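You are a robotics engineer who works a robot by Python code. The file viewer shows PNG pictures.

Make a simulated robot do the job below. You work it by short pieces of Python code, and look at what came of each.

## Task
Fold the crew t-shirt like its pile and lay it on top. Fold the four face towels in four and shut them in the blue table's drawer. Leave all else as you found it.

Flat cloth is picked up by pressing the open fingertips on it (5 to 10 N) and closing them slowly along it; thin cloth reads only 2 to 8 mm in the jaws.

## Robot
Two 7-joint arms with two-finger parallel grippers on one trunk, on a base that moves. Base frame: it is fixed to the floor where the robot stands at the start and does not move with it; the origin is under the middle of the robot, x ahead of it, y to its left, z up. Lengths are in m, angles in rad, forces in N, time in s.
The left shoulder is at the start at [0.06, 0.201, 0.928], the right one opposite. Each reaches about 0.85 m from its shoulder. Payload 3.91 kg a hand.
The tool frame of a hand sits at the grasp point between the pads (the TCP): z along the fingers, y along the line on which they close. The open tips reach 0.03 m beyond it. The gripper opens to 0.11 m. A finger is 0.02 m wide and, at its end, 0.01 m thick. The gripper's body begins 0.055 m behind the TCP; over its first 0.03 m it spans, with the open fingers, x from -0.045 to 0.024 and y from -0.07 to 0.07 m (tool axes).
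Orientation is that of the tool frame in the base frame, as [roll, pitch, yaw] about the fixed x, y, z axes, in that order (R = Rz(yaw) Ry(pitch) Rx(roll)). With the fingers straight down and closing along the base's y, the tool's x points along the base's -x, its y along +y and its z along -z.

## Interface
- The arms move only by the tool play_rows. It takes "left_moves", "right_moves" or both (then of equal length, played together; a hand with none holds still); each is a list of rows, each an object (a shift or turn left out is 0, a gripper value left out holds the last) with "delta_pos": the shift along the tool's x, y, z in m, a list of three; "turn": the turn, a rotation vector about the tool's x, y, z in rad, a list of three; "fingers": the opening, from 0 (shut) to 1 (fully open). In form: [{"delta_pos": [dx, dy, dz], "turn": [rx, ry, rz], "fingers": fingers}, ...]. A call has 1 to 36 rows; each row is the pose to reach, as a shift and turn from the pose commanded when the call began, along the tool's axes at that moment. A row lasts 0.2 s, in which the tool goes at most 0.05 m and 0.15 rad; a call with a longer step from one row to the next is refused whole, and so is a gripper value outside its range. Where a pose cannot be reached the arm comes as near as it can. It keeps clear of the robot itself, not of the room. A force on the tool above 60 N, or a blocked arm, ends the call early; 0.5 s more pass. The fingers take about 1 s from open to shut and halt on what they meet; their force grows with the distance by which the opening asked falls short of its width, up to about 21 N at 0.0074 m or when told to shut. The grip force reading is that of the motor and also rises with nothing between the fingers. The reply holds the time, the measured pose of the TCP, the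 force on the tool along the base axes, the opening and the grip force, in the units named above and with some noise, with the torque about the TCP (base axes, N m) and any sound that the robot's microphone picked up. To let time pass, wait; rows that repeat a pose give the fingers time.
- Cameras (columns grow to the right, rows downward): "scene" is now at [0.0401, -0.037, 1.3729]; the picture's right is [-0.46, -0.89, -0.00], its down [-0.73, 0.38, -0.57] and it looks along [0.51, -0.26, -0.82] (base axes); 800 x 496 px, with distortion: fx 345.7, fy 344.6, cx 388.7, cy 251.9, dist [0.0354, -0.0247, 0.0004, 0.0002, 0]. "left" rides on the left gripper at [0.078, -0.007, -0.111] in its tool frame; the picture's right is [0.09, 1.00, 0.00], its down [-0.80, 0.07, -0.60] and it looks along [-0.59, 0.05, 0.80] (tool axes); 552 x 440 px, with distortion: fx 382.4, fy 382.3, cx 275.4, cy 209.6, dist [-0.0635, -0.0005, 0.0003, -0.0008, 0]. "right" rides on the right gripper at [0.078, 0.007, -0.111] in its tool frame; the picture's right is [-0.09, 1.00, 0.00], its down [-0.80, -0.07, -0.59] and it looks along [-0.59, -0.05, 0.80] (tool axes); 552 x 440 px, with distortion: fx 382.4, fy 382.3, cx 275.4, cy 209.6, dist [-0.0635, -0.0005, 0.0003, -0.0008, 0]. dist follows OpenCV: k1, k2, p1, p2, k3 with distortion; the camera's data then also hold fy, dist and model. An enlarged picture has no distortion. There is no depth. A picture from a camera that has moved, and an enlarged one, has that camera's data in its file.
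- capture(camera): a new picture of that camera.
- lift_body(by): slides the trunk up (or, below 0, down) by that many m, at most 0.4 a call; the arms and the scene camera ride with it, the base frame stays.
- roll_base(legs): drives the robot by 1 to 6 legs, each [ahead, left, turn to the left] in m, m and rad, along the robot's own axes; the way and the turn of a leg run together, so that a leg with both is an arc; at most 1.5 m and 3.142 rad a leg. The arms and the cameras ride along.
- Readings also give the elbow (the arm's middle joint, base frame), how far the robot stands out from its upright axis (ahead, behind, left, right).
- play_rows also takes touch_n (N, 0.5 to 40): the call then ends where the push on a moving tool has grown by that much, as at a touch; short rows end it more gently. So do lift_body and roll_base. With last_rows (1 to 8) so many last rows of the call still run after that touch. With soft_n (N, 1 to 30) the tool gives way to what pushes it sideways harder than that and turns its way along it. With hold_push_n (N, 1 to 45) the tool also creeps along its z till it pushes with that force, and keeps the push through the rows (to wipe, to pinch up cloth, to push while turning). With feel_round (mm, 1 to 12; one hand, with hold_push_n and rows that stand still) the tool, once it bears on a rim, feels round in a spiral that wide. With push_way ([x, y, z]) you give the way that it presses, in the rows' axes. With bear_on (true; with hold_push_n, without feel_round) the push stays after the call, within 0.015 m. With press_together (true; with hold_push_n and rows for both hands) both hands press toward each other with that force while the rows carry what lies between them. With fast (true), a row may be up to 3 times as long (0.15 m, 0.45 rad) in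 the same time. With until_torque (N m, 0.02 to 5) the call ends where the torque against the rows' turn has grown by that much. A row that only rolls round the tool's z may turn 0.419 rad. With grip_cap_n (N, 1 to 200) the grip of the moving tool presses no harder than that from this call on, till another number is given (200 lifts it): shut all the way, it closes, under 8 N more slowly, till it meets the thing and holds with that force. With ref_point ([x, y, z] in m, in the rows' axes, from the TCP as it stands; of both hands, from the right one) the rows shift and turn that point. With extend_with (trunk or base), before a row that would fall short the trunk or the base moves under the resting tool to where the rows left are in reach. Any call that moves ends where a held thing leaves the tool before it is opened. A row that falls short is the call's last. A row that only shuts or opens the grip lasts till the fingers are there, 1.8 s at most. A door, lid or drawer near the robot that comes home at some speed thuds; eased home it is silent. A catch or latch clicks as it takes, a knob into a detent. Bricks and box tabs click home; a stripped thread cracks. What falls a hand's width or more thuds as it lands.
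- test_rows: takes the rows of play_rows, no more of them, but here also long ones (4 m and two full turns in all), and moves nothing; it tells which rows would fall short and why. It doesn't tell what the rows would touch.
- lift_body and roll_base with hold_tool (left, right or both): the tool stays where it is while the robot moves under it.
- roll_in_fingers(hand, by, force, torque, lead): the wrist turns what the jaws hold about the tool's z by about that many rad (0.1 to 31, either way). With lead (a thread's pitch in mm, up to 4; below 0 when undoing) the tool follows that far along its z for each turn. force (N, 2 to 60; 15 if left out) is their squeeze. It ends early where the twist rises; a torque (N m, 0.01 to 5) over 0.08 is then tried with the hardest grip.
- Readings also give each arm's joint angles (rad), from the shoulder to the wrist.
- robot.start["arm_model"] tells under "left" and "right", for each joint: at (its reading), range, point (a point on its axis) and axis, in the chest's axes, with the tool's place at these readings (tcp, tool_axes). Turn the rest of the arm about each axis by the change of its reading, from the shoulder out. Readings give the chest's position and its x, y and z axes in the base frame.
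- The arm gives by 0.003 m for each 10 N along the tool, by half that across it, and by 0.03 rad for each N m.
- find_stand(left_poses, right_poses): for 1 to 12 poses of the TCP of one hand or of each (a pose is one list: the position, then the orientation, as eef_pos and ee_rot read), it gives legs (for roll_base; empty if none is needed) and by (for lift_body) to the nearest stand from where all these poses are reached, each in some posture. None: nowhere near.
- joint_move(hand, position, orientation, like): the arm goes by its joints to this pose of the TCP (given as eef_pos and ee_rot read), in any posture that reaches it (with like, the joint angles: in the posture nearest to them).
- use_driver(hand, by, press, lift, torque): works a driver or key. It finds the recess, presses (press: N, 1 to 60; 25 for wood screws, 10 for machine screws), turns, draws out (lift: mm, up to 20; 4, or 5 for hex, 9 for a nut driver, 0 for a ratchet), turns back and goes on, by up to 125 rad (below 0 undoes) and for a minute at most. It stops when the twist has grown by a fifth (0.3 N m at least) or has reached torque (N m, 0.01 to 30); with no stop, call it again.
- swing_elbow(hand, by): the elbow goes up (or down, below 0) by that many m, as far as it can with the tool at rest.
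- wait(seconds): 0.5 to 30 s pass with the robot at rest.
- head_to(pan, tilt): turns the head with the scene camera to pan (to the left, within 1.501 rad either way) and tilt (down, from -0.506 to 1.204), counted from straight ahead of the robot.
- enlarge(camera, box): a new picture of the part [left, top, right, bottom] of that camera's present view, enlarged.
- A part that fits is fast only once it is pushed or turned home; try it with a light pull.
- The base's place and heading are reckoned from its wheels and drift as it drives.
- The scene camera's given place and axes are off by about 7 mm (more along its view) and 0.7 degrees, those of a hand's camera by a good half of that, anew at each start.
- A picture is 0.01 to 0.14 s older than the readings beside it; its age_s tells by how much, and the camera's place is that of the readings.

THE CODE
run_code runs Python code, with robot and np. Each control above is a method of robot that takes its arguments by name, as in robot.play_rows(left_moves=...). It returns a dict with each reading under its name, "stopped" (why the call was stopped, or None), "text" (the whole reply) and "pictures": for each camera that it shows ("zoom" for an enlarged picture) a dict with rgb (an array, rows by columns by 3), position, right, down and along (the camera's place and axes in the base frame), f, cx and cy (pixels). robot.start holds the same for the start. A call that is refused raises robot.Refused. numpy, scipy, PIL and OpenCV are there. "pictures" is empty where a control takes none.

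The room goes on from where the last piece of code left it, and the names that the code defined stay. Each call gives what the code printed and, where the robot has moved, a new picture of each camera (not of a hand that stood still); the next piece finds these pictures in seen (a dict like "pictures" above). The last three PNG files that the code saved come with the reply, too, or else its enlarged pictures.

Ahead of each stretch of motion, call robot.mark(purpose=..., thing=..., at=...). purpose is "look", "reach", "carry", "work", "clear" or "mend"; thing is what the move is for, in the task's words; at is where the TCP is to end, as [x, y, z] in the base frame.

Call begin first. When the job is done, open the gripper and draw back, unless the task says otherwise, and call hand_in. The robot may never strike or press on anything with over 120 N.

Request:
begin()

```text
The code runs in /workdir/runs/start0.
time: 0.0
left_eef_pos: [0.4428, -0.0482, 0.8683]
left_ee_rot: [3.14, -0.002, 3.142]
left_force: [0.0, 0.0, 0.0]
left_wrist_torque: [0.0, 0.0, 0.0]
left_width: 0.11
left_grip_force: 0.0
left_joint angles: [-0.698, 0.756, -0.089, 1.489, -0.246, 1.121, 0.759]
left_elbow: [0.238, 0.146, 1.21]
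right_eef_pos: [0.3244, -0.4179, 0.8241]
right_ee_rot: [3.14, -0.002, 3.14]
right_force: [0.0, 0.0, 0.0]
right_wrist_torque: [0.0, 0.0, 0.0]
right_width: 0.11
right_grip_force: 0.1
right_joint angles: [0.489, 0.14, -0.086, 1.988, -0.375, 0.857, -0.346]
right_elbow: [0.102, -0.337, 1.235]
trunk travel left (down, up): [-0.372, 0.218]
robot x, y, heading: [-0.0, -0.0047, -0.001]
stands out: [0.5, 0.29, 0.3, 0.49]
chest position: [0.0014, -0.001, 0.9277]
chest axes: [[1.0, 0.0, -0.0015], [0.0, 1.0, 0.0011], [0.0015, -0.0011, 1.0]]
head pan, tilt: [-0.482, 0.962]
at 0 s; pictures: scene, right, left
```

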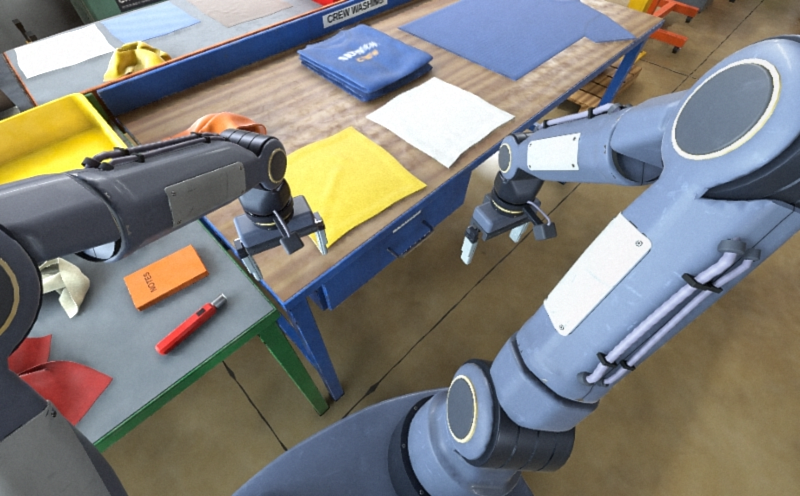

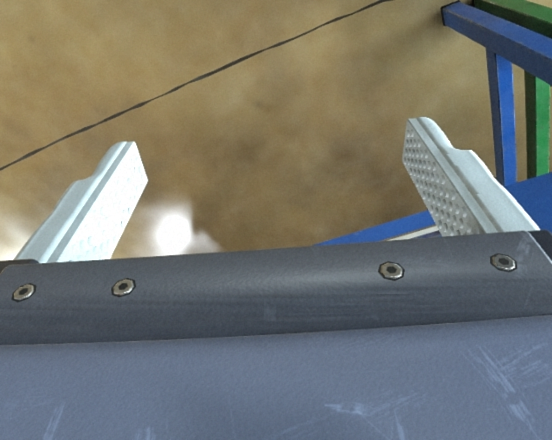

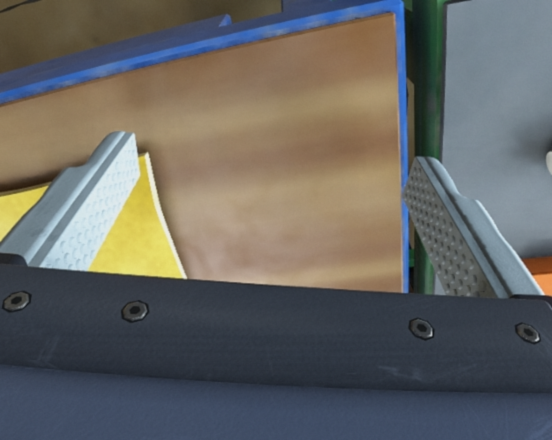

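```python
import numpy as np, json
from PIL import Image
s=robot.start
print(s.keys())
for k,v in s.items():
    if k not in('pictures','text'): print(k, v)
for c,p in s['pictures'].items():
    print(c,{k:v for k,v in p.items() if k!='rgb'})
r=robot.enlarge(camera='scene',box=[280,0,680,200])
r=robot.enlarge(camera='scene',box=[160,80,560,330])
r=robot.enlarge(camera='scene',box=[0,0,330,200])
```

```text
dict_keys(['stopped', 'text', 'time', 'left_eef_pos', 'left_ee_rot', 'left_force', 'left_wrist_torque', 'left_width', 'left_grip_force', 'left_joint angles', 'left_elbow', 'right_eef_pos', 'right_ee_rot', 'right_force', 'right_wrist_torque', 'right_width', 'right_grip_force', 'right_joint angles', 'right_elbow', 'trunk travel left (down, up)', 'robot x, y, heading', 'stands out', 'chest position', 'chest axes', 'head pan, tilt', 'pictures', 'arm_model'])
stopped None
time 0.0
left_eef_pos [0.4428, -0.0482, 0.8683]
left_ee_rot [3.14, -0.002, 3.142]
left_force [0.0, 0.0, 0.0]
left_wrist_torque [0.0, 0.0, 0.0]
left_width 0.11
left_grip_force 0.0
left_joint angles [-0.698, 0.756, -0.089, 1.489, -0.246, 1.121, 0.759]
left_elbow [0.238, 0.146, 1.21]
right_eef_pos [0.3244, -0.4179, 0.8241]
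right_ee_rot [3.14, -0.002, 3.14]
right_force [0.0, 0.0, 0.0]
right_wrist_torque [0.0, 0.0, 0.0]
right_width 0.11
right_grip_force 0.1
right_joint angles [0.489, 0.14, -0.086, 1.988, -0.375, 0.857, -0.346]
right_elbow [0.102, -0.337, 1.235]
trunk travel left (down, up) [-0.372, 0.218]
robot x, y, heading [-0.0, -0.0047, -0.001]
stands out [0.5, 0.29, 0.3, 0.49]
chest position [0.0014, -0.001, 0.9277]
chest axes [[1.0, 0.0, -0.0015], [0.0, 1.0, 0.0011], [0.0015, -0.0011, 1.0]]
head pan, tilt [-0.482, 0.962]
arm_model {'left': {'at': [-0.69778, 0.75555, -0.08866, 1.48929, -0.24644, 1.12015, 0.75974], 'range': [[-2.25147, 2.25147], [-1.46608, 2.05949], [-2.56563, 2.56563], [0.03491, 2.6529], [-2.86234, 2.86234], [-2.00713, 2.00713], [-3.00197, 3.00197]], 'point': [[0.0588, 0.1471, -0.151], [0.0586, 0.2024, 0.0001], [0.1117, 0.1859, 0.0848], [0.2357, 0.1472, 0.2826], [0.301, 0.0853, 0.2393], [0.4397, -0.0462, 0.1473], [0.4399, -0.0462, 0.0773]], 'axis': [[-0.0015, 0.3439, 0.939], [0.643, 0.7195, -0.2626], [-0.5241, 0.1633, -0.8359], [0.591, 0.7765, -0.2188], [-0.6539, 0.6199, 0.4338], [0.6884, 0.7253, 0.0011], [-0.0021, 0.0005, 1.0]], 'slides': [False, False, False, False, False, False, False], 'tcp': [0.4402, -0.0463, -0.0577], 'tool_axes': [[-1.0, -0.0004, -0.0021], [-0.0004, 1.0, -0.0005], [0.0021, -0.0005, -1.0]]}, 'right': {'at': [0.48869, 0.1398, -0.08535, 1.98741, -0.37542, 0.85626, -0.34575], 'range': [[-2.25147, 2.25147], [-1.46608, 2.05949], [-2.56563, 2.56563], [0.03491, 2.6529], [-2.86234, 2.86234], [-2.00713, 2.00713], [-3.00197, 3.00197]], 'point': [[0.0588, -0.1454, -0.1507], [0.0586, -0.2004, 0.0005], [0.0709, -0.2409, 0.0927], [0.0997, -0.3356, 0.3076], [0.1707, -0.3613, 0.2423], [0.3216, -0.4159, 0.1035], [0.3217, -0.416, 0.0335]], 'axis': [[0.0015, 0.3419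, -0.9398], [0.4691, 0.8297, 0.3026], [0.1216, -0.4, 0.9084], [0.5419, 0.7936, 0.2769], [0.7113, -0.2575, -0.6541], [0.34, 0.9404, -0.0005], [0.0013, -0.001, -1.0]], 'slides': [False, False, False, False, False, False, False], 'tcp': [0.3219, -0.4161, -0.1015], 'tool_axes': [[-1.0, 0.0011, -0.0013], [0.0011, 1.0, -0.001], [0.0013, -0.001, -1.0]]}}
scene {'position': array([ 0.0401, -0.037 ,  1.3729]), 'right': array([-4.628e-01, -8.865e-01, -3.000e-04]), 'down': array([-0.7283,  0.3804, -0.57  ]), 'along': array([ 0.5054, -0.2636, -0.8217]), 'f': 345.7, 'cx': 388.7, 'cy': 251.9, 'fy': 344.6, 'dist': array([ 0.0354, -0.0247,  0.0004,  0.0002,  0.    ]), 'model': 'radial', 'age_s': 0.066}
right {'position': array([ 0.2469, -0.4115,  0.9355]), 'right': array([0.0885, 0.9961, 0.0013]), 'down': array([ 0.8022, -0.0721,  0.5927]), 'along': array([ 0.5905, -0.0513, -0.8054]), 'f': 382.4, 'cx': 275.4, 'cy': 209.6, 'fy': 382.3, 'dist': array([-0.0635, -0.0005,  0.0003, -0.0008,  0.    ]), 'model': 'radial', 'age_s': 0.066}
left {'position': array([ 0.3648, -0.0553,  0.98  ]), 'right': array([-0.0891,  0.996 ,  0.002 ]), 'down': array([0.8017, 0.0706, 0.5936]), 'along': array([ 0.5911,  0.0544, -0.8048]), 'f': 382.4, 'cx': 275.4, 'cy': 209.6, 'fy': 382.3, 'dist': array([-0.0635, -0.0005,  0.0003, -0.0008,  0.    ]), 'model': 'radial', 'age_s': 0.083}
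at 0 s; pictures: 002_zoom.png, 003_zoom.png, 004_zoom.png
```

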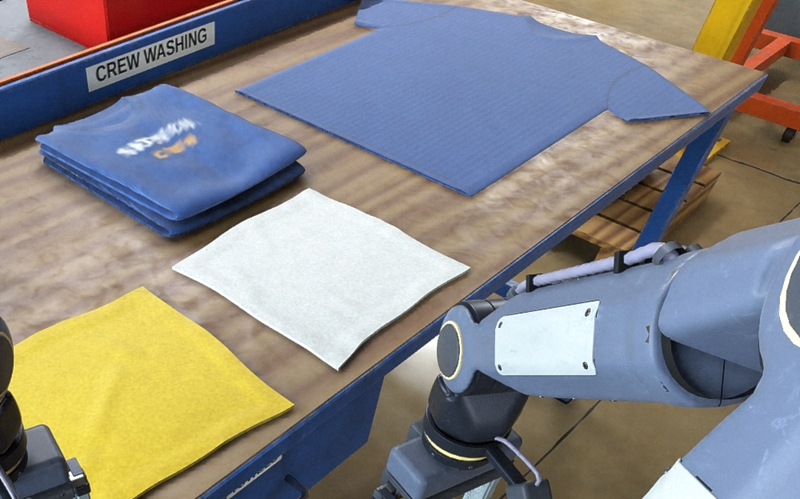

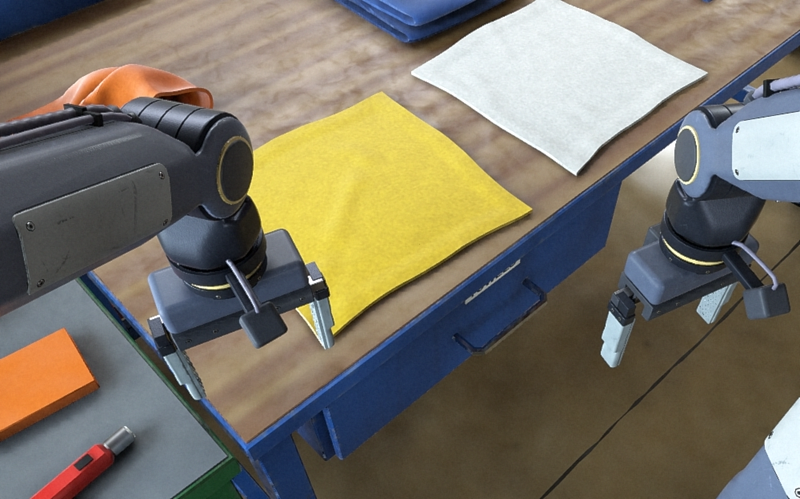

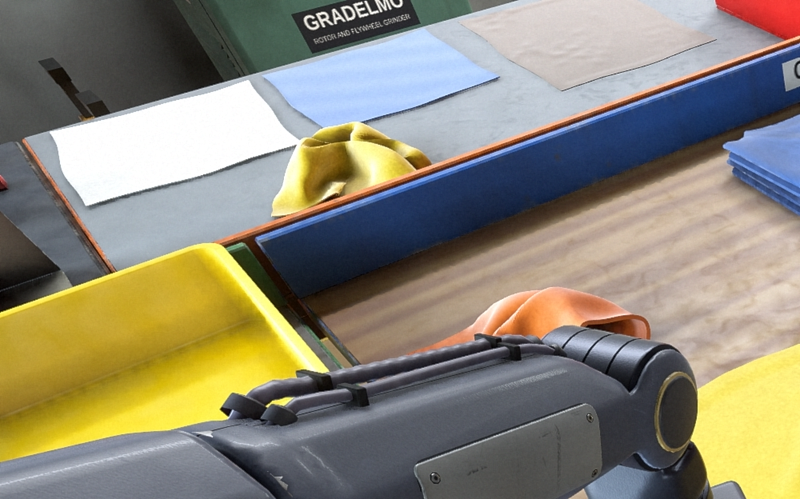

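```python
def save(p,name): Image.fromarray(p['rgb']).save(name)
shots={}
robot.mark(purpose='look',thing='face towels',at=[0.4428,-0.0482,0.8683])
r=robot.head_to(pan=0.35,tilt=0.85)
print(r['text'])
shots['a']=robot.capture(camera='scene')['pictures']['scene']
save(shots['a'],'a.png')
```

```text
time: 1.6
left_eef_pos: [0.4428, -0.0487, 0.8686]
left_ee_rot: [3.138, -0.002, 3.142]
left_force: [-0.1, 0.1, -0.1]
left_wrist_torque: [-0.02, -0.01, 0.0]
left_width: 0.11
left_grip_force: 0.0
left_joint angles: [-0.698, 0.757, -0.089, 1.487, -0.246, 1.124, 0.761]
left_elbow: [0.238, 0.145, 1.21]
right_eef_pos: [0.3245, -0.418, 0.8242]
right_ee_rot: [3.14, -0.003, 3.14]
right_force: [0.1, 0.0, -0.1]
right_wrist_torque: [0.0, 0.01, 0.01]
right_width: 0.11
right_grip_force: 0.0
right_joint angles: [0.489, 0.14, -0.086, 1.986, -0.374, 0.859, -0.347]
right_elbow: [0.102, -0.337, 1.235]
trunk travel left (down, up): [-0.372, 0.218]
robot x, y, heading: [-0.0, -0.0047, -0.001]
stands out: [0.5, 0.29, 0.3, 0.49]
chest position: [0.0014, -0.001, 0.9277]
chest axes: [[1.0, 0.0, -0.0015], [0.0, 1.0, 0.0011], [0.0015, -0.0011, 1.0]]
head pan, tilt: [0.349, 0.85]
at 2 s; pictures: scene, a.png
```

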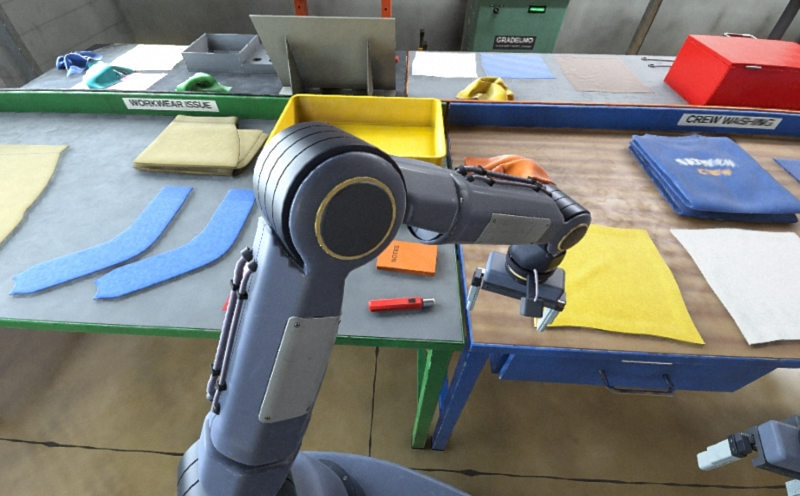

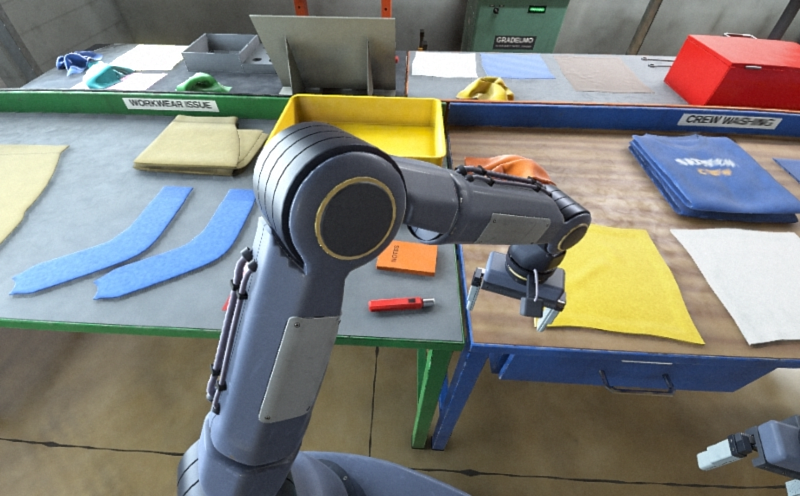

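```python
import cv2
from scipy.spatial.transform import Rotation as Rot
def Kd(p):
    K=np.array([[p['f'],0,p['cx']],[0,p.get('fy',p['f']),p['cy']],[0,0,1.]])
    d=np.array(p['dist'],float) if p.get('dist') is not None else np.zeros(5)
    return K,d
def Rc(p): return np.array([p['right'],p['down'],p['along']],float).T
def ray(p,u,v):
    K,d=Kd(p)
    x=cv2.undistortPoints(np.array([[[u,v]]],float),K,d)[0,0]
    w=Rc(p)@np.array([x[0],x[1],1.]); return np.array(p['position'],float),w/np.linalg.norm(w)
def onz(p,u,v,z):
    o,w=ray(p,u,v); return o+w*(z-o[2])/w[2]
def proj(p,X):
    X=np.atleast_2d(np.array(X,float)); K,d=Kd(p)
    c=(X-np.array(p['position']))@Rc(p)
    zc=np.maximum(c[:,2],1e-3)
    x=c[:,0]/zc;y=c[:,1]/zc; r2=x*x+y*y
    k=1+d[0]*r2+d[1]*r2*r2+d[4]*r2**3
    xd=x*k+2*d[2]*x*y+d[3]*(r2+2*x*x); yd=y*k+d[2]*(r2+2*y*y)+2*d[3]*x*y
    out=np.stack([K[0,0]*xd+K[0,2],K[1,1]*yd+K[1,2]],1)
    out[(c[:,2]<0.01)|(r2>2.6)]=-1000
    return out
def tri(*obs):
    A=np.zeros((3,3));b=np.zeros(3);rs=[]
    for p,u,v in obs:
        o,w=ray(p,u,v);M=np.eye(3)-np.outer(w,w);A+=M;b+=M@o;rs.append((o,M))
    X=np.linalg.solve(A,b); return X,[round(float(np.linalg.norm(M@(X-o))),4) for o,M in rs]
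S0=robot.start['pictures']
print(tri((S0['scene'],283,303),(S0['left'],402,3),(shots['a'],471,346)))
print(tri((S0['scene'],327,249),(S0['left'],148,153),(shots['a'],533,326)))
print(tri((S0['scene'],426,186),(shots['a'],704,344)))
print(tri((S0['scene'],283,303),(S0['right'],445,8)))
z1=robot.enlarge(camera='scene',box=[430,110,730,300])['pictures']['zoom']
z2=robot.enlarge(camera='scene',box=[460,300,780,440])['pictures']['zoom']
z3=robot.enlarge(camera='scene',box=[600,100,800,240])['pictures']['zoom']
print({k:v for k,v in z1.items() if k!='rgb'})
```

```text
(array([ 0.37709609, -0.00388027,  0.80112545]), [0.0069, 0.0071, 0.0133])
(array([ 0.47469457, -0.12017683,  0.77297319]), [0.0037, 0.0056, 0.0071])
(array([ 0.40260495, -0.29986573,  0.93988547]), [0.001, 0.001])
(array([ 0.42149719, -0.10125742,  0.51472491]), [0.1631, 0.1631])
{'position': array([0.0507, 0.0271, 1.382 ]), 'right': array([ 0.3421, -0.9397, -0.0016]), 'down': array([-0.707 , -0.2563, -0.6591]), 'along': array([ 0.619 ,  0.2266, -0.752 ]), 'f': 909.4, 'cx': -99.1, 'cy': 372.3, 'age_s': 0.084}
at 2 s; pictures: 008_zoom.png, 009_zoom.png, 010_zoom.png
```

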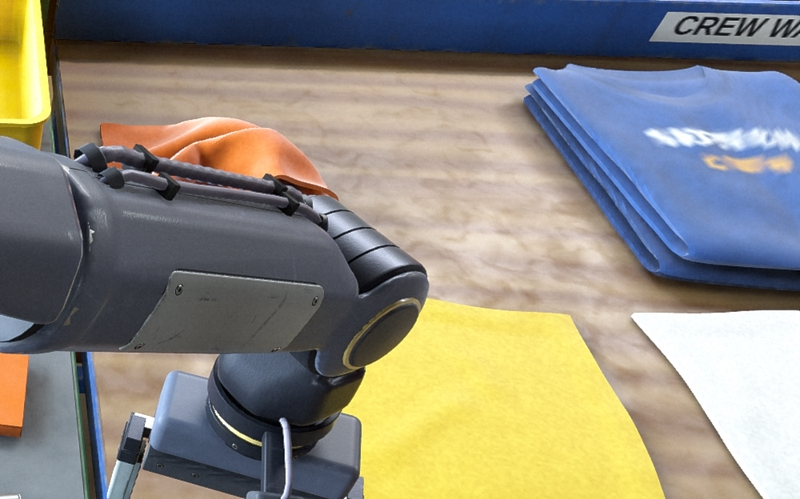

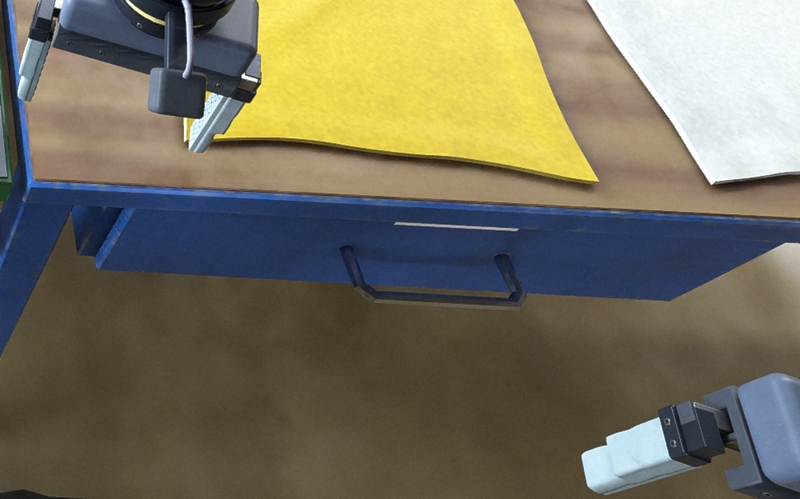

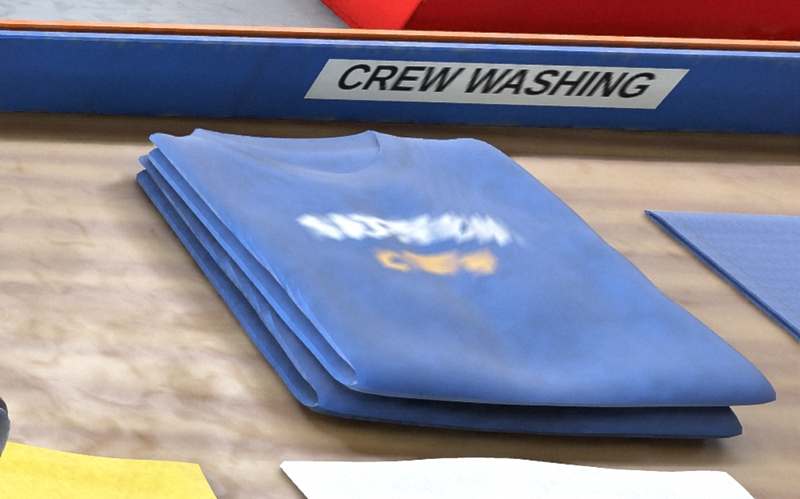

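```python
def ortho(p,z,x0,x1,y0,y1,res=0.002,T=None,grid=0.1):
    xs=np.arange(x1,x0,-res); ys=np.arange(y1,y0,-res)
    X,Y=np.meshgrid(xs,ys,indexing='ij')
    P=np.stack([X.ravel(),Y.ravel(),np.full(X.size,z)],1)
    if T is not None: P=T(P)
    uv=proj(p,P).astype(np.float32)
    im=cv2.remap(p['rgb'],uv[:,0].reshape(X.shape),uv[:,1].reshape(X.shape),cv2.INTER_CUBIC)
    im=np.ascontiguousarray(im)
    if grid:
        ov=im.copy()
        for g in np.arange(np.ceil(x0/grid)*grid,x1,grid):
            r=int(round((x1-g)/res)); cv2.line(ov,(0,r),(im.shape[1],r),(255,0,255),1)
        for g in np.arange(np.ceil(y0/grid)*grid,y1,grid):
            c=int(round((y1-g)/res)); cv2.line(ov,(c,0),(c,im.shape[0]),(255,0,255),1)
        im=cv2.addWeighted(ov,0.3,im,0.7,0)
        for g in np.arange(np.ceil(x0/grid)*grid,x1,grid):
            r=int(round((x1-g)/res)); cv2.putText(im,'%.2f'%g,(2,r-2),0,0.4,(255,255,255),1)
        for g in np.arange(np.ceil(y0/grid)*grid,y1,grid):
            c=int(round((y1-g)/res)); cv2.putText(im,'%.2f'%g,(c+2,12),0,0.4,(255,255,255),1)
    return im
Image.fromarray(ortho(S0['scene'],0.76,0.2,1.8,-1.9,0.4,0.0022)).save('o1.png')
Image.fromarray(ortho(shots['a'],0.76,0.2,1.8,-1.9,0.4,0.0022)).save('o2.png')
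for z in (0.72,0.74,0.76,0.78,0.8):
    print(z,onz(S0['scene'],283,303,z),onz(shots['a'],471,346,z),onz(S0['left'],400,8,z), onz(S0['left'],148,153,z),onz(shots['a'],533,326,z))
```

```text
0.72 [0.42848811 0.00815699 0.72      ] [ 0.41165457 -0.01962452  0.72      ] [0.39407602 0.02551025 0.72      ] [ 0.51058121 -0.13979957  0.72      ] [ 0.50263034 -0.13417746  0.72      ]
0.74 [0.41659079 0.00677371 0.74      ] [ 0.4007496 -0.0182129  0.74     ] [0.39182402 0.01929408 0.74      ] [ 0.49936727 -0.13329961  0.74      ] [ 0.48897686 -0.12930503  0.74      ]
0.76 [0.40469347 0.00539044 0.76      ] [ 0.38984462 -0.01680129  0.76      ] [0.38957202 0.0130779  0.76      ] [ 0.48815333 -0.12679964  0.76      ] [ 0.47532337 -0.1244326   0.76      ]
0.78 [0.39279614 0.00400716 0.78      ] [ 0.37893965 -0.01538967  0.78      ] [0.38732002 0.00686173 0.78      ] [ 0.47693939 -0.12029967  0.78      ] [ 0.46166989 -0.11956017  0.78      ]
0.8 [0.38089882 0.00262389 0.8       ] [ 0.36803468 -0.01397805  0.8       ] [3.85068016e-01 6.45558525e-04 8.00000000e-01] [ 0.46572545 -0.11379971  0.8       ] [ 0.4480164  -0.11468774  0.8       ]
at 2 s; pictures: o1.png, o2.png
```

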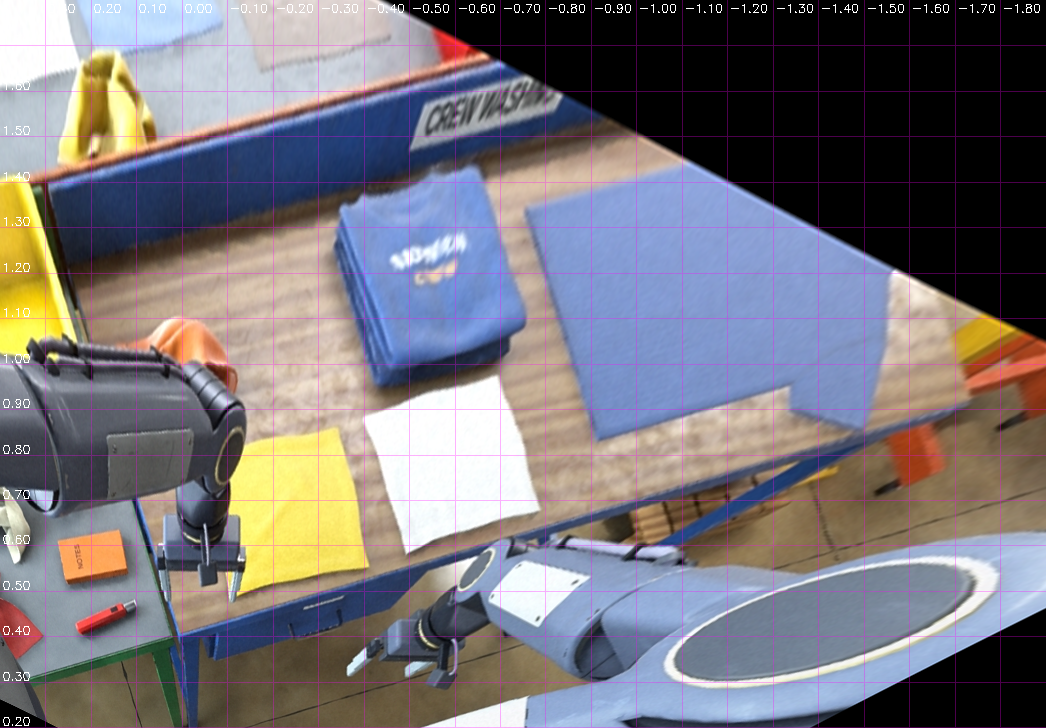

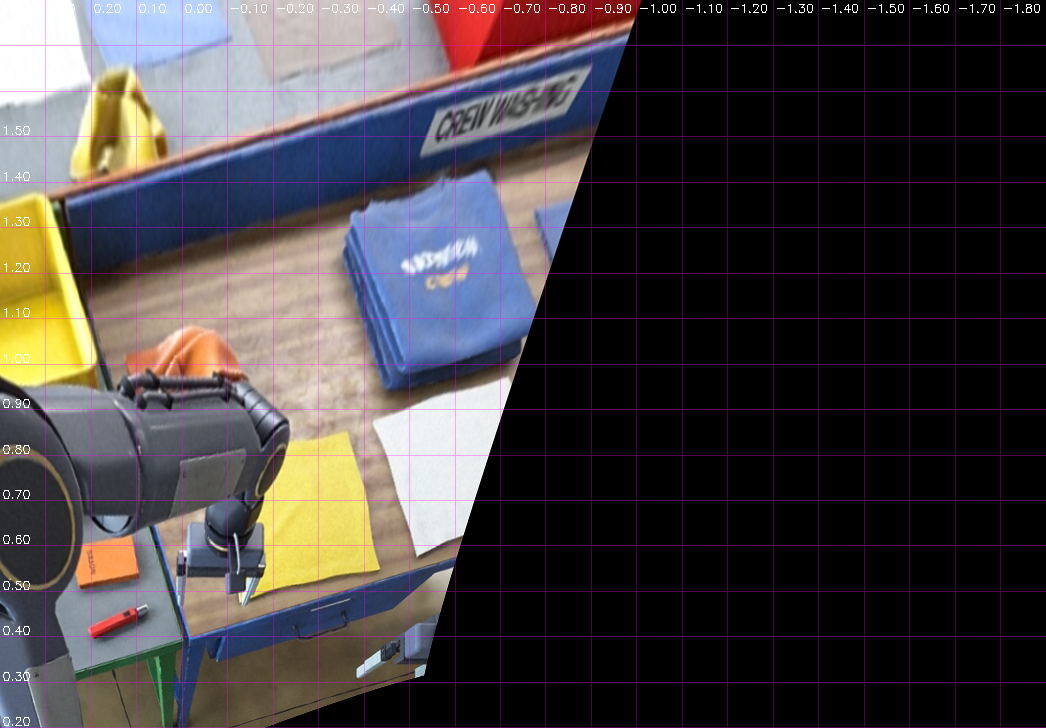

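```python
robot.mark(purpose='look',thing='crew t-shirt',at=[0.3245,-0.418,0.8242])
r=robot.head_to(pan=-1.0,tilt=0.55)
shots['b']=robot.capture(camera='scene')['pictures']['scene']
z1=robot.enlarge(camera='scene',box=[200,130,520,330])['pictures']['zoom']
```

```text
at 3 s; pictures: scene, 013_zoom.png
```

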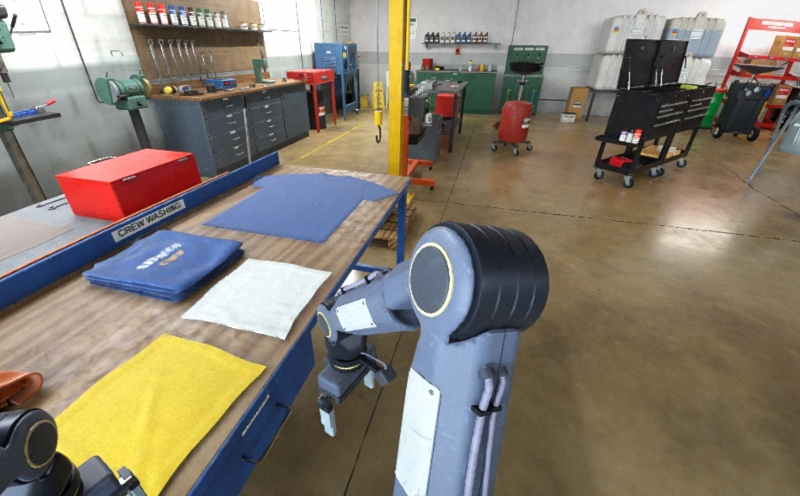

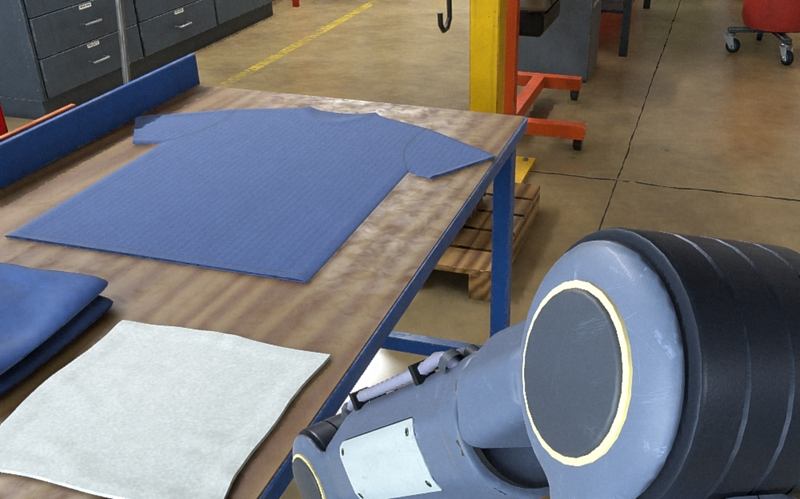

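```python
th=0.283; C0=np.array([0.39,0.0])
def T2B(P):
    P=np.atleast_2d(np.array(P,float)); c,s_=np.cos(th),np.sin(th)
    Q=P.copy(); Q[:,0]=C0[0]+c*P[:,0]-s_*P[:,1]; Q[:,1]=C0[1]+s_*P[:,0]+c*P[:,1]; return Q
def B2T(P):
    P=np.atleast_2d(np.array(P,float)); c,s_=np.cos(th),np.sin(th)
    Q=P.copy(); dx=P[:,0]-C0[0]; dy=P[:,1]-C0[1]; Q[:,0]=c*dx+s_*dy; Q[:,1]=-s_*dx+c*dy; return Q
Image.fromarray(ortho(shots['b'],0.77,-0.2,1.1,-2.1,0.1,0.002,T=T2B)).save('o1.png')
Image.fromarray(ortho(shots['b'],0.0,-1.2,1.1,-4.1,0.1,0.004,T=T2B,grid=0.25)).save('o2.png')
print(B2T([0,0,0]))
for q in [(497,333),(470,297),(540,188),(385,340)]:
    print(q,B2T(onz(z1,*q,0.0)))
```

```text
[[-0.3744866   0.10890265  0.        ]]
(497, 333) [[ 0.1514737  -2.03158498  0.        ]]
(470, 297) [[ 0.28589694 -2.20502876  0.        ]]
(540, 188) [[ 0.256739   -3.08456803  0.        ]]
(385, 340) [[ 0.45439694 -1.90322257  0.        ]]
at 3 s; pictures: o1.png, o2.png
```

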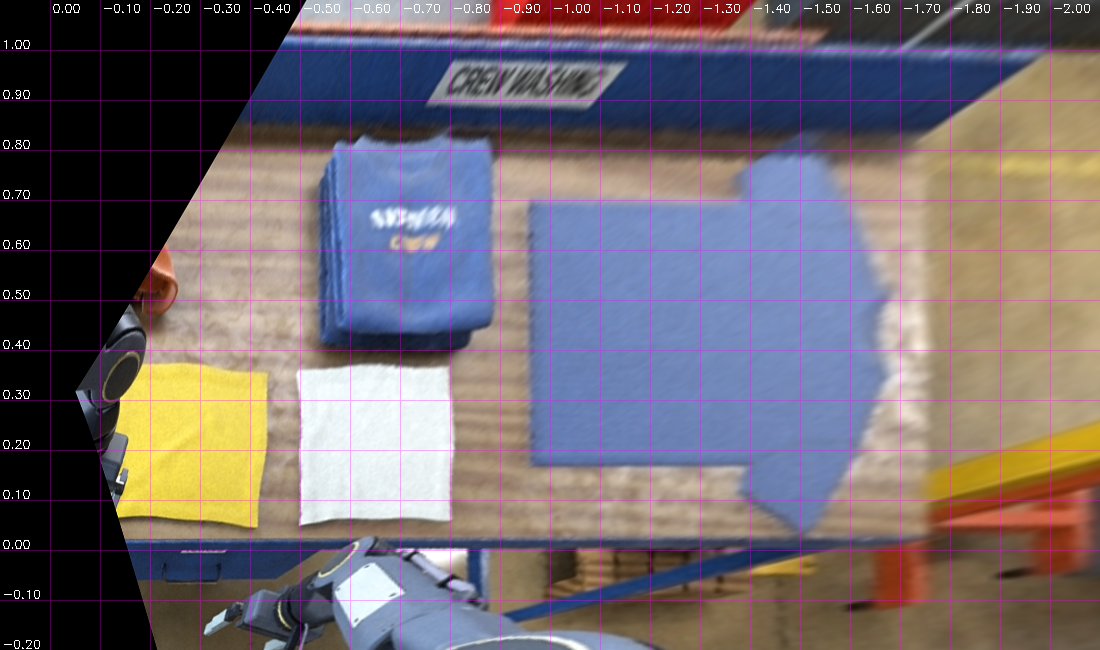

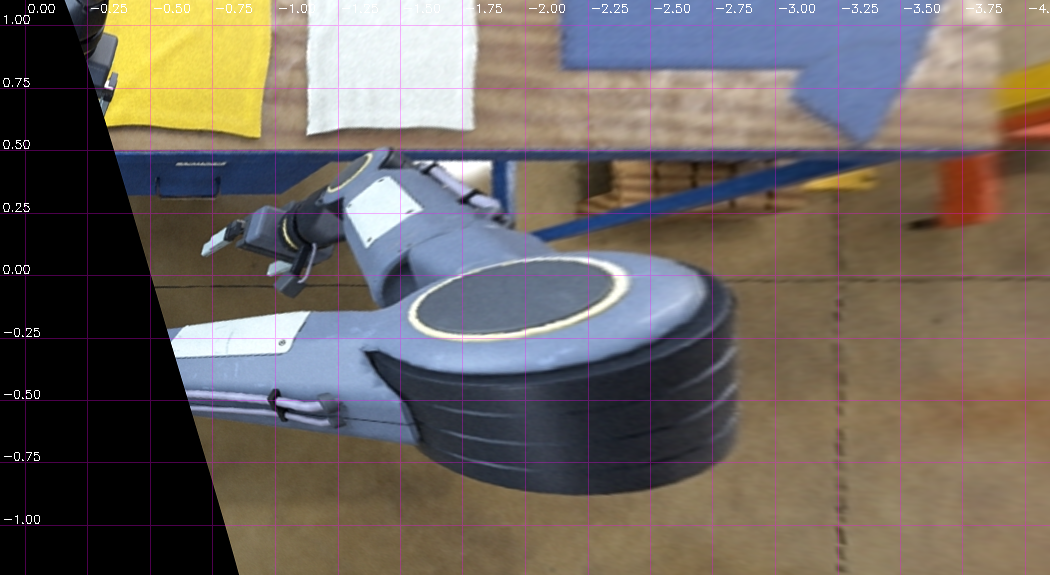

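```python
AM=robot.start['arm_model']
def fk_chest(h,q):
    m=AM[h]; R=np.eye(3); t=np.zeros(3); pts=[]; axs=[]
    for i in range(7):
        p=np.array(m['point'][i]); a=np.array(m['axis'][i]); a=a/np.linalg.norm(a)
        pts.append(R@p+t); axs.append(R@a)
        Ri=Rot.from_rotvec(a*(q[i]-m['at'][i])).as_matrix()
        t=R@(p-Ri@p)+t; R=R@Ri
    return R@np.array(m['tcp'])+t, R@np.array(m['tool_axes']).T, np.array(pts), np.array(axs)
for h in('left','right'):
    p,R,pts,ax=fk_chest(h,AM[h]['at']); print(p+np.array(robot.start['chest position']),np.round(R,2))
    p,R,pts,ax=fk_chest(h,np.zeros(7)); print(np.round(pts,3),np.round(p,3))
for z in (0.1,0.2,0.3,0.4,0.5):
    print(z,[np.round(onz(S0['scene'],*q,z)[:2],3) for q in[(236,494),(300,442),(360,410),(420,392)]])
robot.mark(purpose='look',thing='blue table',at=[0.3245,-0.418,0.8242])
r=robot.head_to(pan=0.0,tilt=1.2)
shots['c']=robot.capture(camera='scene')['pictures']['scene']
print({k:v for k,v in shots['c'].items() if k!='rgb'})
```

```text
[ 0.4416 -0.0473  0.87  ] [[-1. -0.  0.]
 [-0.  1. -0.]
 [-0. -0. -1.]]
[[ 0.059  0.147 -0.151]
 [ 0.059  0.202  0.   ]
 [ 0.058  0.237  0.095]
 [ 0.058  0.319  0.317]
 [ 0.058  0.353  0.411]
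 [ 0.058  0.426  0.61 ]
 [ 0.057  0.45   0.676]] [0.057 0.496 0.803]
[ 0.3233 -0.4171  0.8262] [[-1.  0.  0.]
 [ 0.  1. -0.]
 [-0. -0. -1.]]
[[ 0.059 -0.145 -0.151]
 [ 0.059 -0.2    0.001]
 [ 0.058 -0.235  0.096]
 [ 0.058 -0.316  0.318]
 [ 0.058 -0.35   0.412]
 [ 0.058 -0.423  0.611]
 [ 0.058 -0.447  0.677]] [ 0.057 -0.493  0.804]
0.1 [array([0.252, 0.368]), array([0.293, 0.153]), array([ 0.289, -0.057]), array([ 0.245, -0.266])]
0.2 [array([0.235, 0.336]), array([0.273, 0.138]), array([ 0.27 , -0.056]), array([ 0.229, -0.248])]
0.3 [array([0.219, 0.304]), array([0.253, 0.123]), array([ 0.25 , -0.054]), array([ 0.213, -0.23 ])]
0.4 [array([0.202, 0.272]), array([0.234, 0.108]), array([ 0.231, -0.052]), array([ 0.197, -0.212])]
0.5 [array([0.185, 0.24 ]), array([0.214, 0.094]), array([ 0.211, -0.051]), array([ 0.181, -0.194])]
{'position': array([ 0.0311, -0.0016,  1.3569]), 'right': array([-0.0016, -1.    , -0.0011]), 'down': array([-0.932 ,  0.0019, -0.3624]), 'along': array([ 3.624e-01,  5.000e-04, -9.320e-01]), 'f': 345.7, 'cx': 388.7, 'cy': 251.9, 'fy': 344.6, 'dist': array([ 0.0354, -0.0247,  0.0004,  0.0002,  0.    ]), 'model': 'radial', 'age_s': 0.09}
at 5 s; pictures: scene
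```

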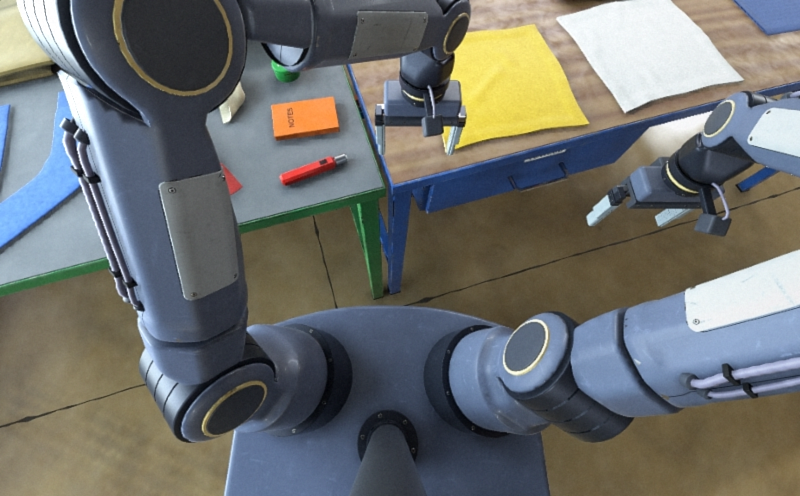

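```python
from scipy.spatial.transform import Slerp
ST={}
def upd(r):
    for k,v in r.items():
        if k not in('pictures','text'): ST[k]=v
    return r
upd(r)
def pose(h): return np.array(ST[h+'_eef_pos'],float), Rot.from_euler('xyz',ST[h+'_ee_rot'])
def show(r=None):
    print('t',ST['time'],'stopped',ST['stopped'],'base',ST.get('robot x, y, heading'),'T',np.round(B2T(list(ST['robot x, y, heading'][:2])+[0])[0,:2],3),'chest z',ST['chest position'][2])
    for h in('left','right'):
        p,R=pose(h); tip=p+R.apply([0,0,0.03])
        print(' ',h,'tipT',np.round(B2T(tip)[0],4),'F',ST[h+'_force'],'w',ST[h+'_width'],'g',ST[h+'_grip_force'],'q',np.round(ST[h+'_joint angles'],2))
    if r is not None:
        known=('time','left_','right_','trunk','robot x','stands','chest','head pan')
        for l in r['text'].split('\n'):
            if not l.startswith(known): print('  |',l)
R0=Rot.from_matrix(np.diag([-1.,1,-1]))
def ori(yaw=0,tilt=0,roll=0,frame=True):
    # yaw about vertical (table frame), tilt>0: fingers point toward the hand's forward; roll>0: fingers point to the hand's left
    return Rot.from_euler('z',yaw+(th if frame else 0))*Rot.from_euler('x',roll)*Rot.from_euler('y',-tilt)*R0
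def rows_from(h,seq):
    p0,Rr=pose(h); out=[]
    for p,R,f in seq:
        d={'delta_pos':[float(x) for x in Rr.inv().apply(p-p0)],'turn':[float(x) for x in (Rr.inv()*R).as_rotvec()]}
        if f is not None: d['fingers']=float(np.clip(f,0,1))
        out.append(d)
    return out
def play(L=None,R=None,test=False,**kw):
    a={}
    if L is not None:a['left_moves']=rows_from('left',L)
    if R is not None:a['right_moves']=rows_from('right',R)
    if test: return robot.test_rows(**a)
    return upd(robot.play_rows(**a,**kw))
def ease(s): return 0.5*s+0.5*(s*s*(3-2*s))
def lin(h,p1,R1,n,f=None,f0=None):
    p0,Ra=pose(h); sl=Slerp([0,1],Rot.concatenate([Ra,R1]))
    return [(p0+(np.array(p1)-p0)*ease(i/n),sl(min(1,ease(i/n))),f) for i in range(1,n+1)]
robot.mark(purpose='reach',thing='crew t-shirt',at=[0.33,0.32,1.03])
r=upd(robot.lift_body(by=0.17)); show(r)
r=play(L=lin('left',[0.33,0.34,1.04],ori(frame=False),11,0.5),R=lin('right',[0.33,-0.34,1.04],ori(frame=False),11,0.5)); show(r)
r=upd(robot.head_to(pan=0.0,tilt=0.95))
shots['d']=robot.capture(camera='scene')['pictures']['scene']
z1=robot.enlarge(camera='scene',box=[200,80,560,320])['pictures']['zoom']
```

```text
t 7.8 stopped None base [-0.0, -0.0047, -0.001] T [-0.376  0.104] chest z 1.0974
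  left tipT [ 0.0373 -0.0613  1.0075] F [0.1, -0.1, -0.3] w 0.11 g 0.1 q [-0.7   0.76 -0.09  1.49 -0.25  1.12  0.76]
  right tipT [-0.18   -0.3832  0.9634] F [-0.2, 0.2, 0.1] w 0.11 g 0.0 q [ 0.48  0.14 -0.09  1.99 -0.37  0.86 -0.35]
t 10.9 stopped None base [-0.0, -0.0047, -0.001] T [-0.376  0.104] chest z 1.0974
  left tipT [0.0368 0.344  1.0101] F [0.1, -0.1, 0.1] w 0.055 g 0.0 q [-0.12  0.02 -0.41  2.06 -0.39  1.   -0.1 ]
  right tipT [-0.1524 -0.3085  1.0111] F [-0.1, -0.1, -0.2] w 0.055 g 0.1 q [ 0.31  0.02  0.03  2.06 -0.41  1.   -0.06]
  | left joints allow a turn about the tool's z of: [2.793, -2.967]
  | right joints allow a turn about the tool's z of: [2.967, -2.793]
at 12 s; pictures: scene, right, left, 022_zoom.png
```

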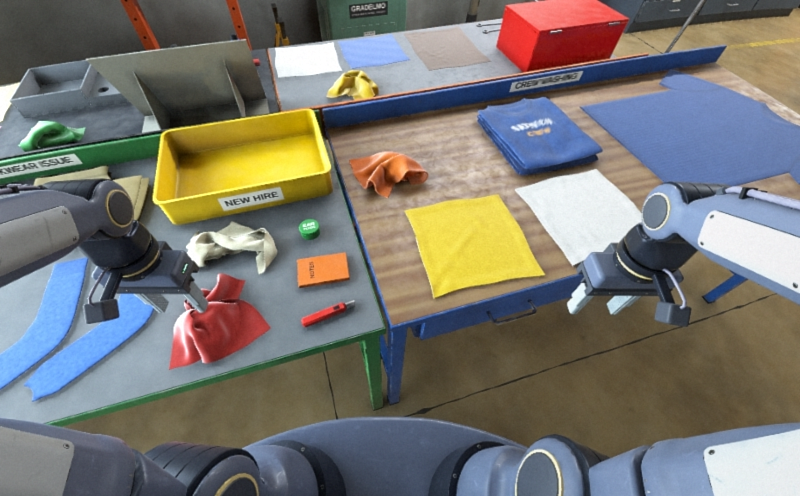

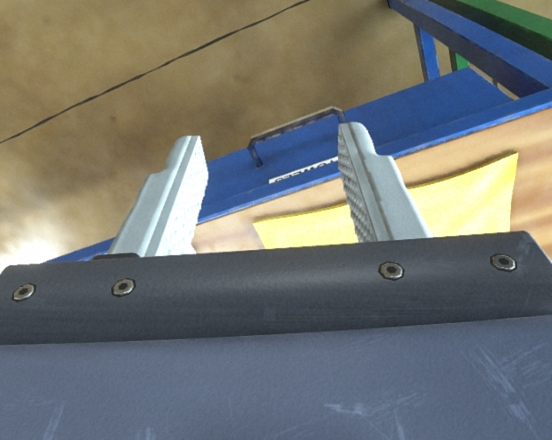

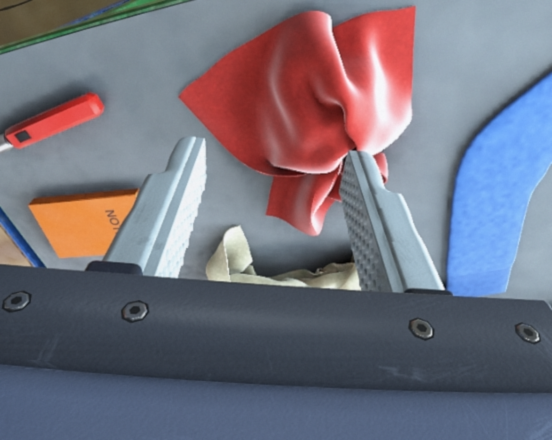

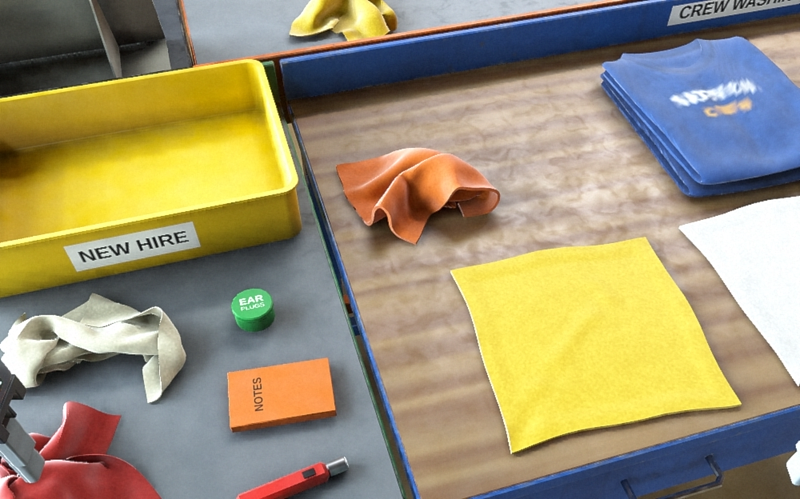

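```python
def zoom(cam,box):
    return robot.enlarge(camera=cam,box=[int(b) for b in box])['pictures']['zoom']
def montage(ps,name,cols=2):
    ims=[p['rgb'] if isinstance(p,dict) else p for p in ps]
    h=max(i.shape[0] for i in ims); w=max(i.shape[1] for i in ims)
    rows=(len(ims)+cols-1)//cols; M=np.zeros((rows*h,cols*w,3),np.uint8)
    for k,i in enumerate(ims): M[(k//cols)*h:(k//cols)*h+i.shape[0],(k%cols)*w:(k%cols)*w+i.shape[1]]=i
    Image.fromarray(M).save(name)
montage([zoom('scene',b) for b in [[325,135,458,218],[165,205,298,288],[400,220,533,303],[505,160,638,243]]],'m1.png')
montage([zoom('scene',b) for b in [[265,25,398,108],[380,10,513,93],[0,90,133,173],[150,270,310,370]]],'m2.png')
montage([zoom('right',b) for b in [[410,130,552,240],[230,90,400,230]]]+[zoom('left',b) for b in [[170,0,430,200],[190,200,370,310]]],'m3.png')
```

```text
at 12 s; pictures: m1.png, m2.png, m3.png
```

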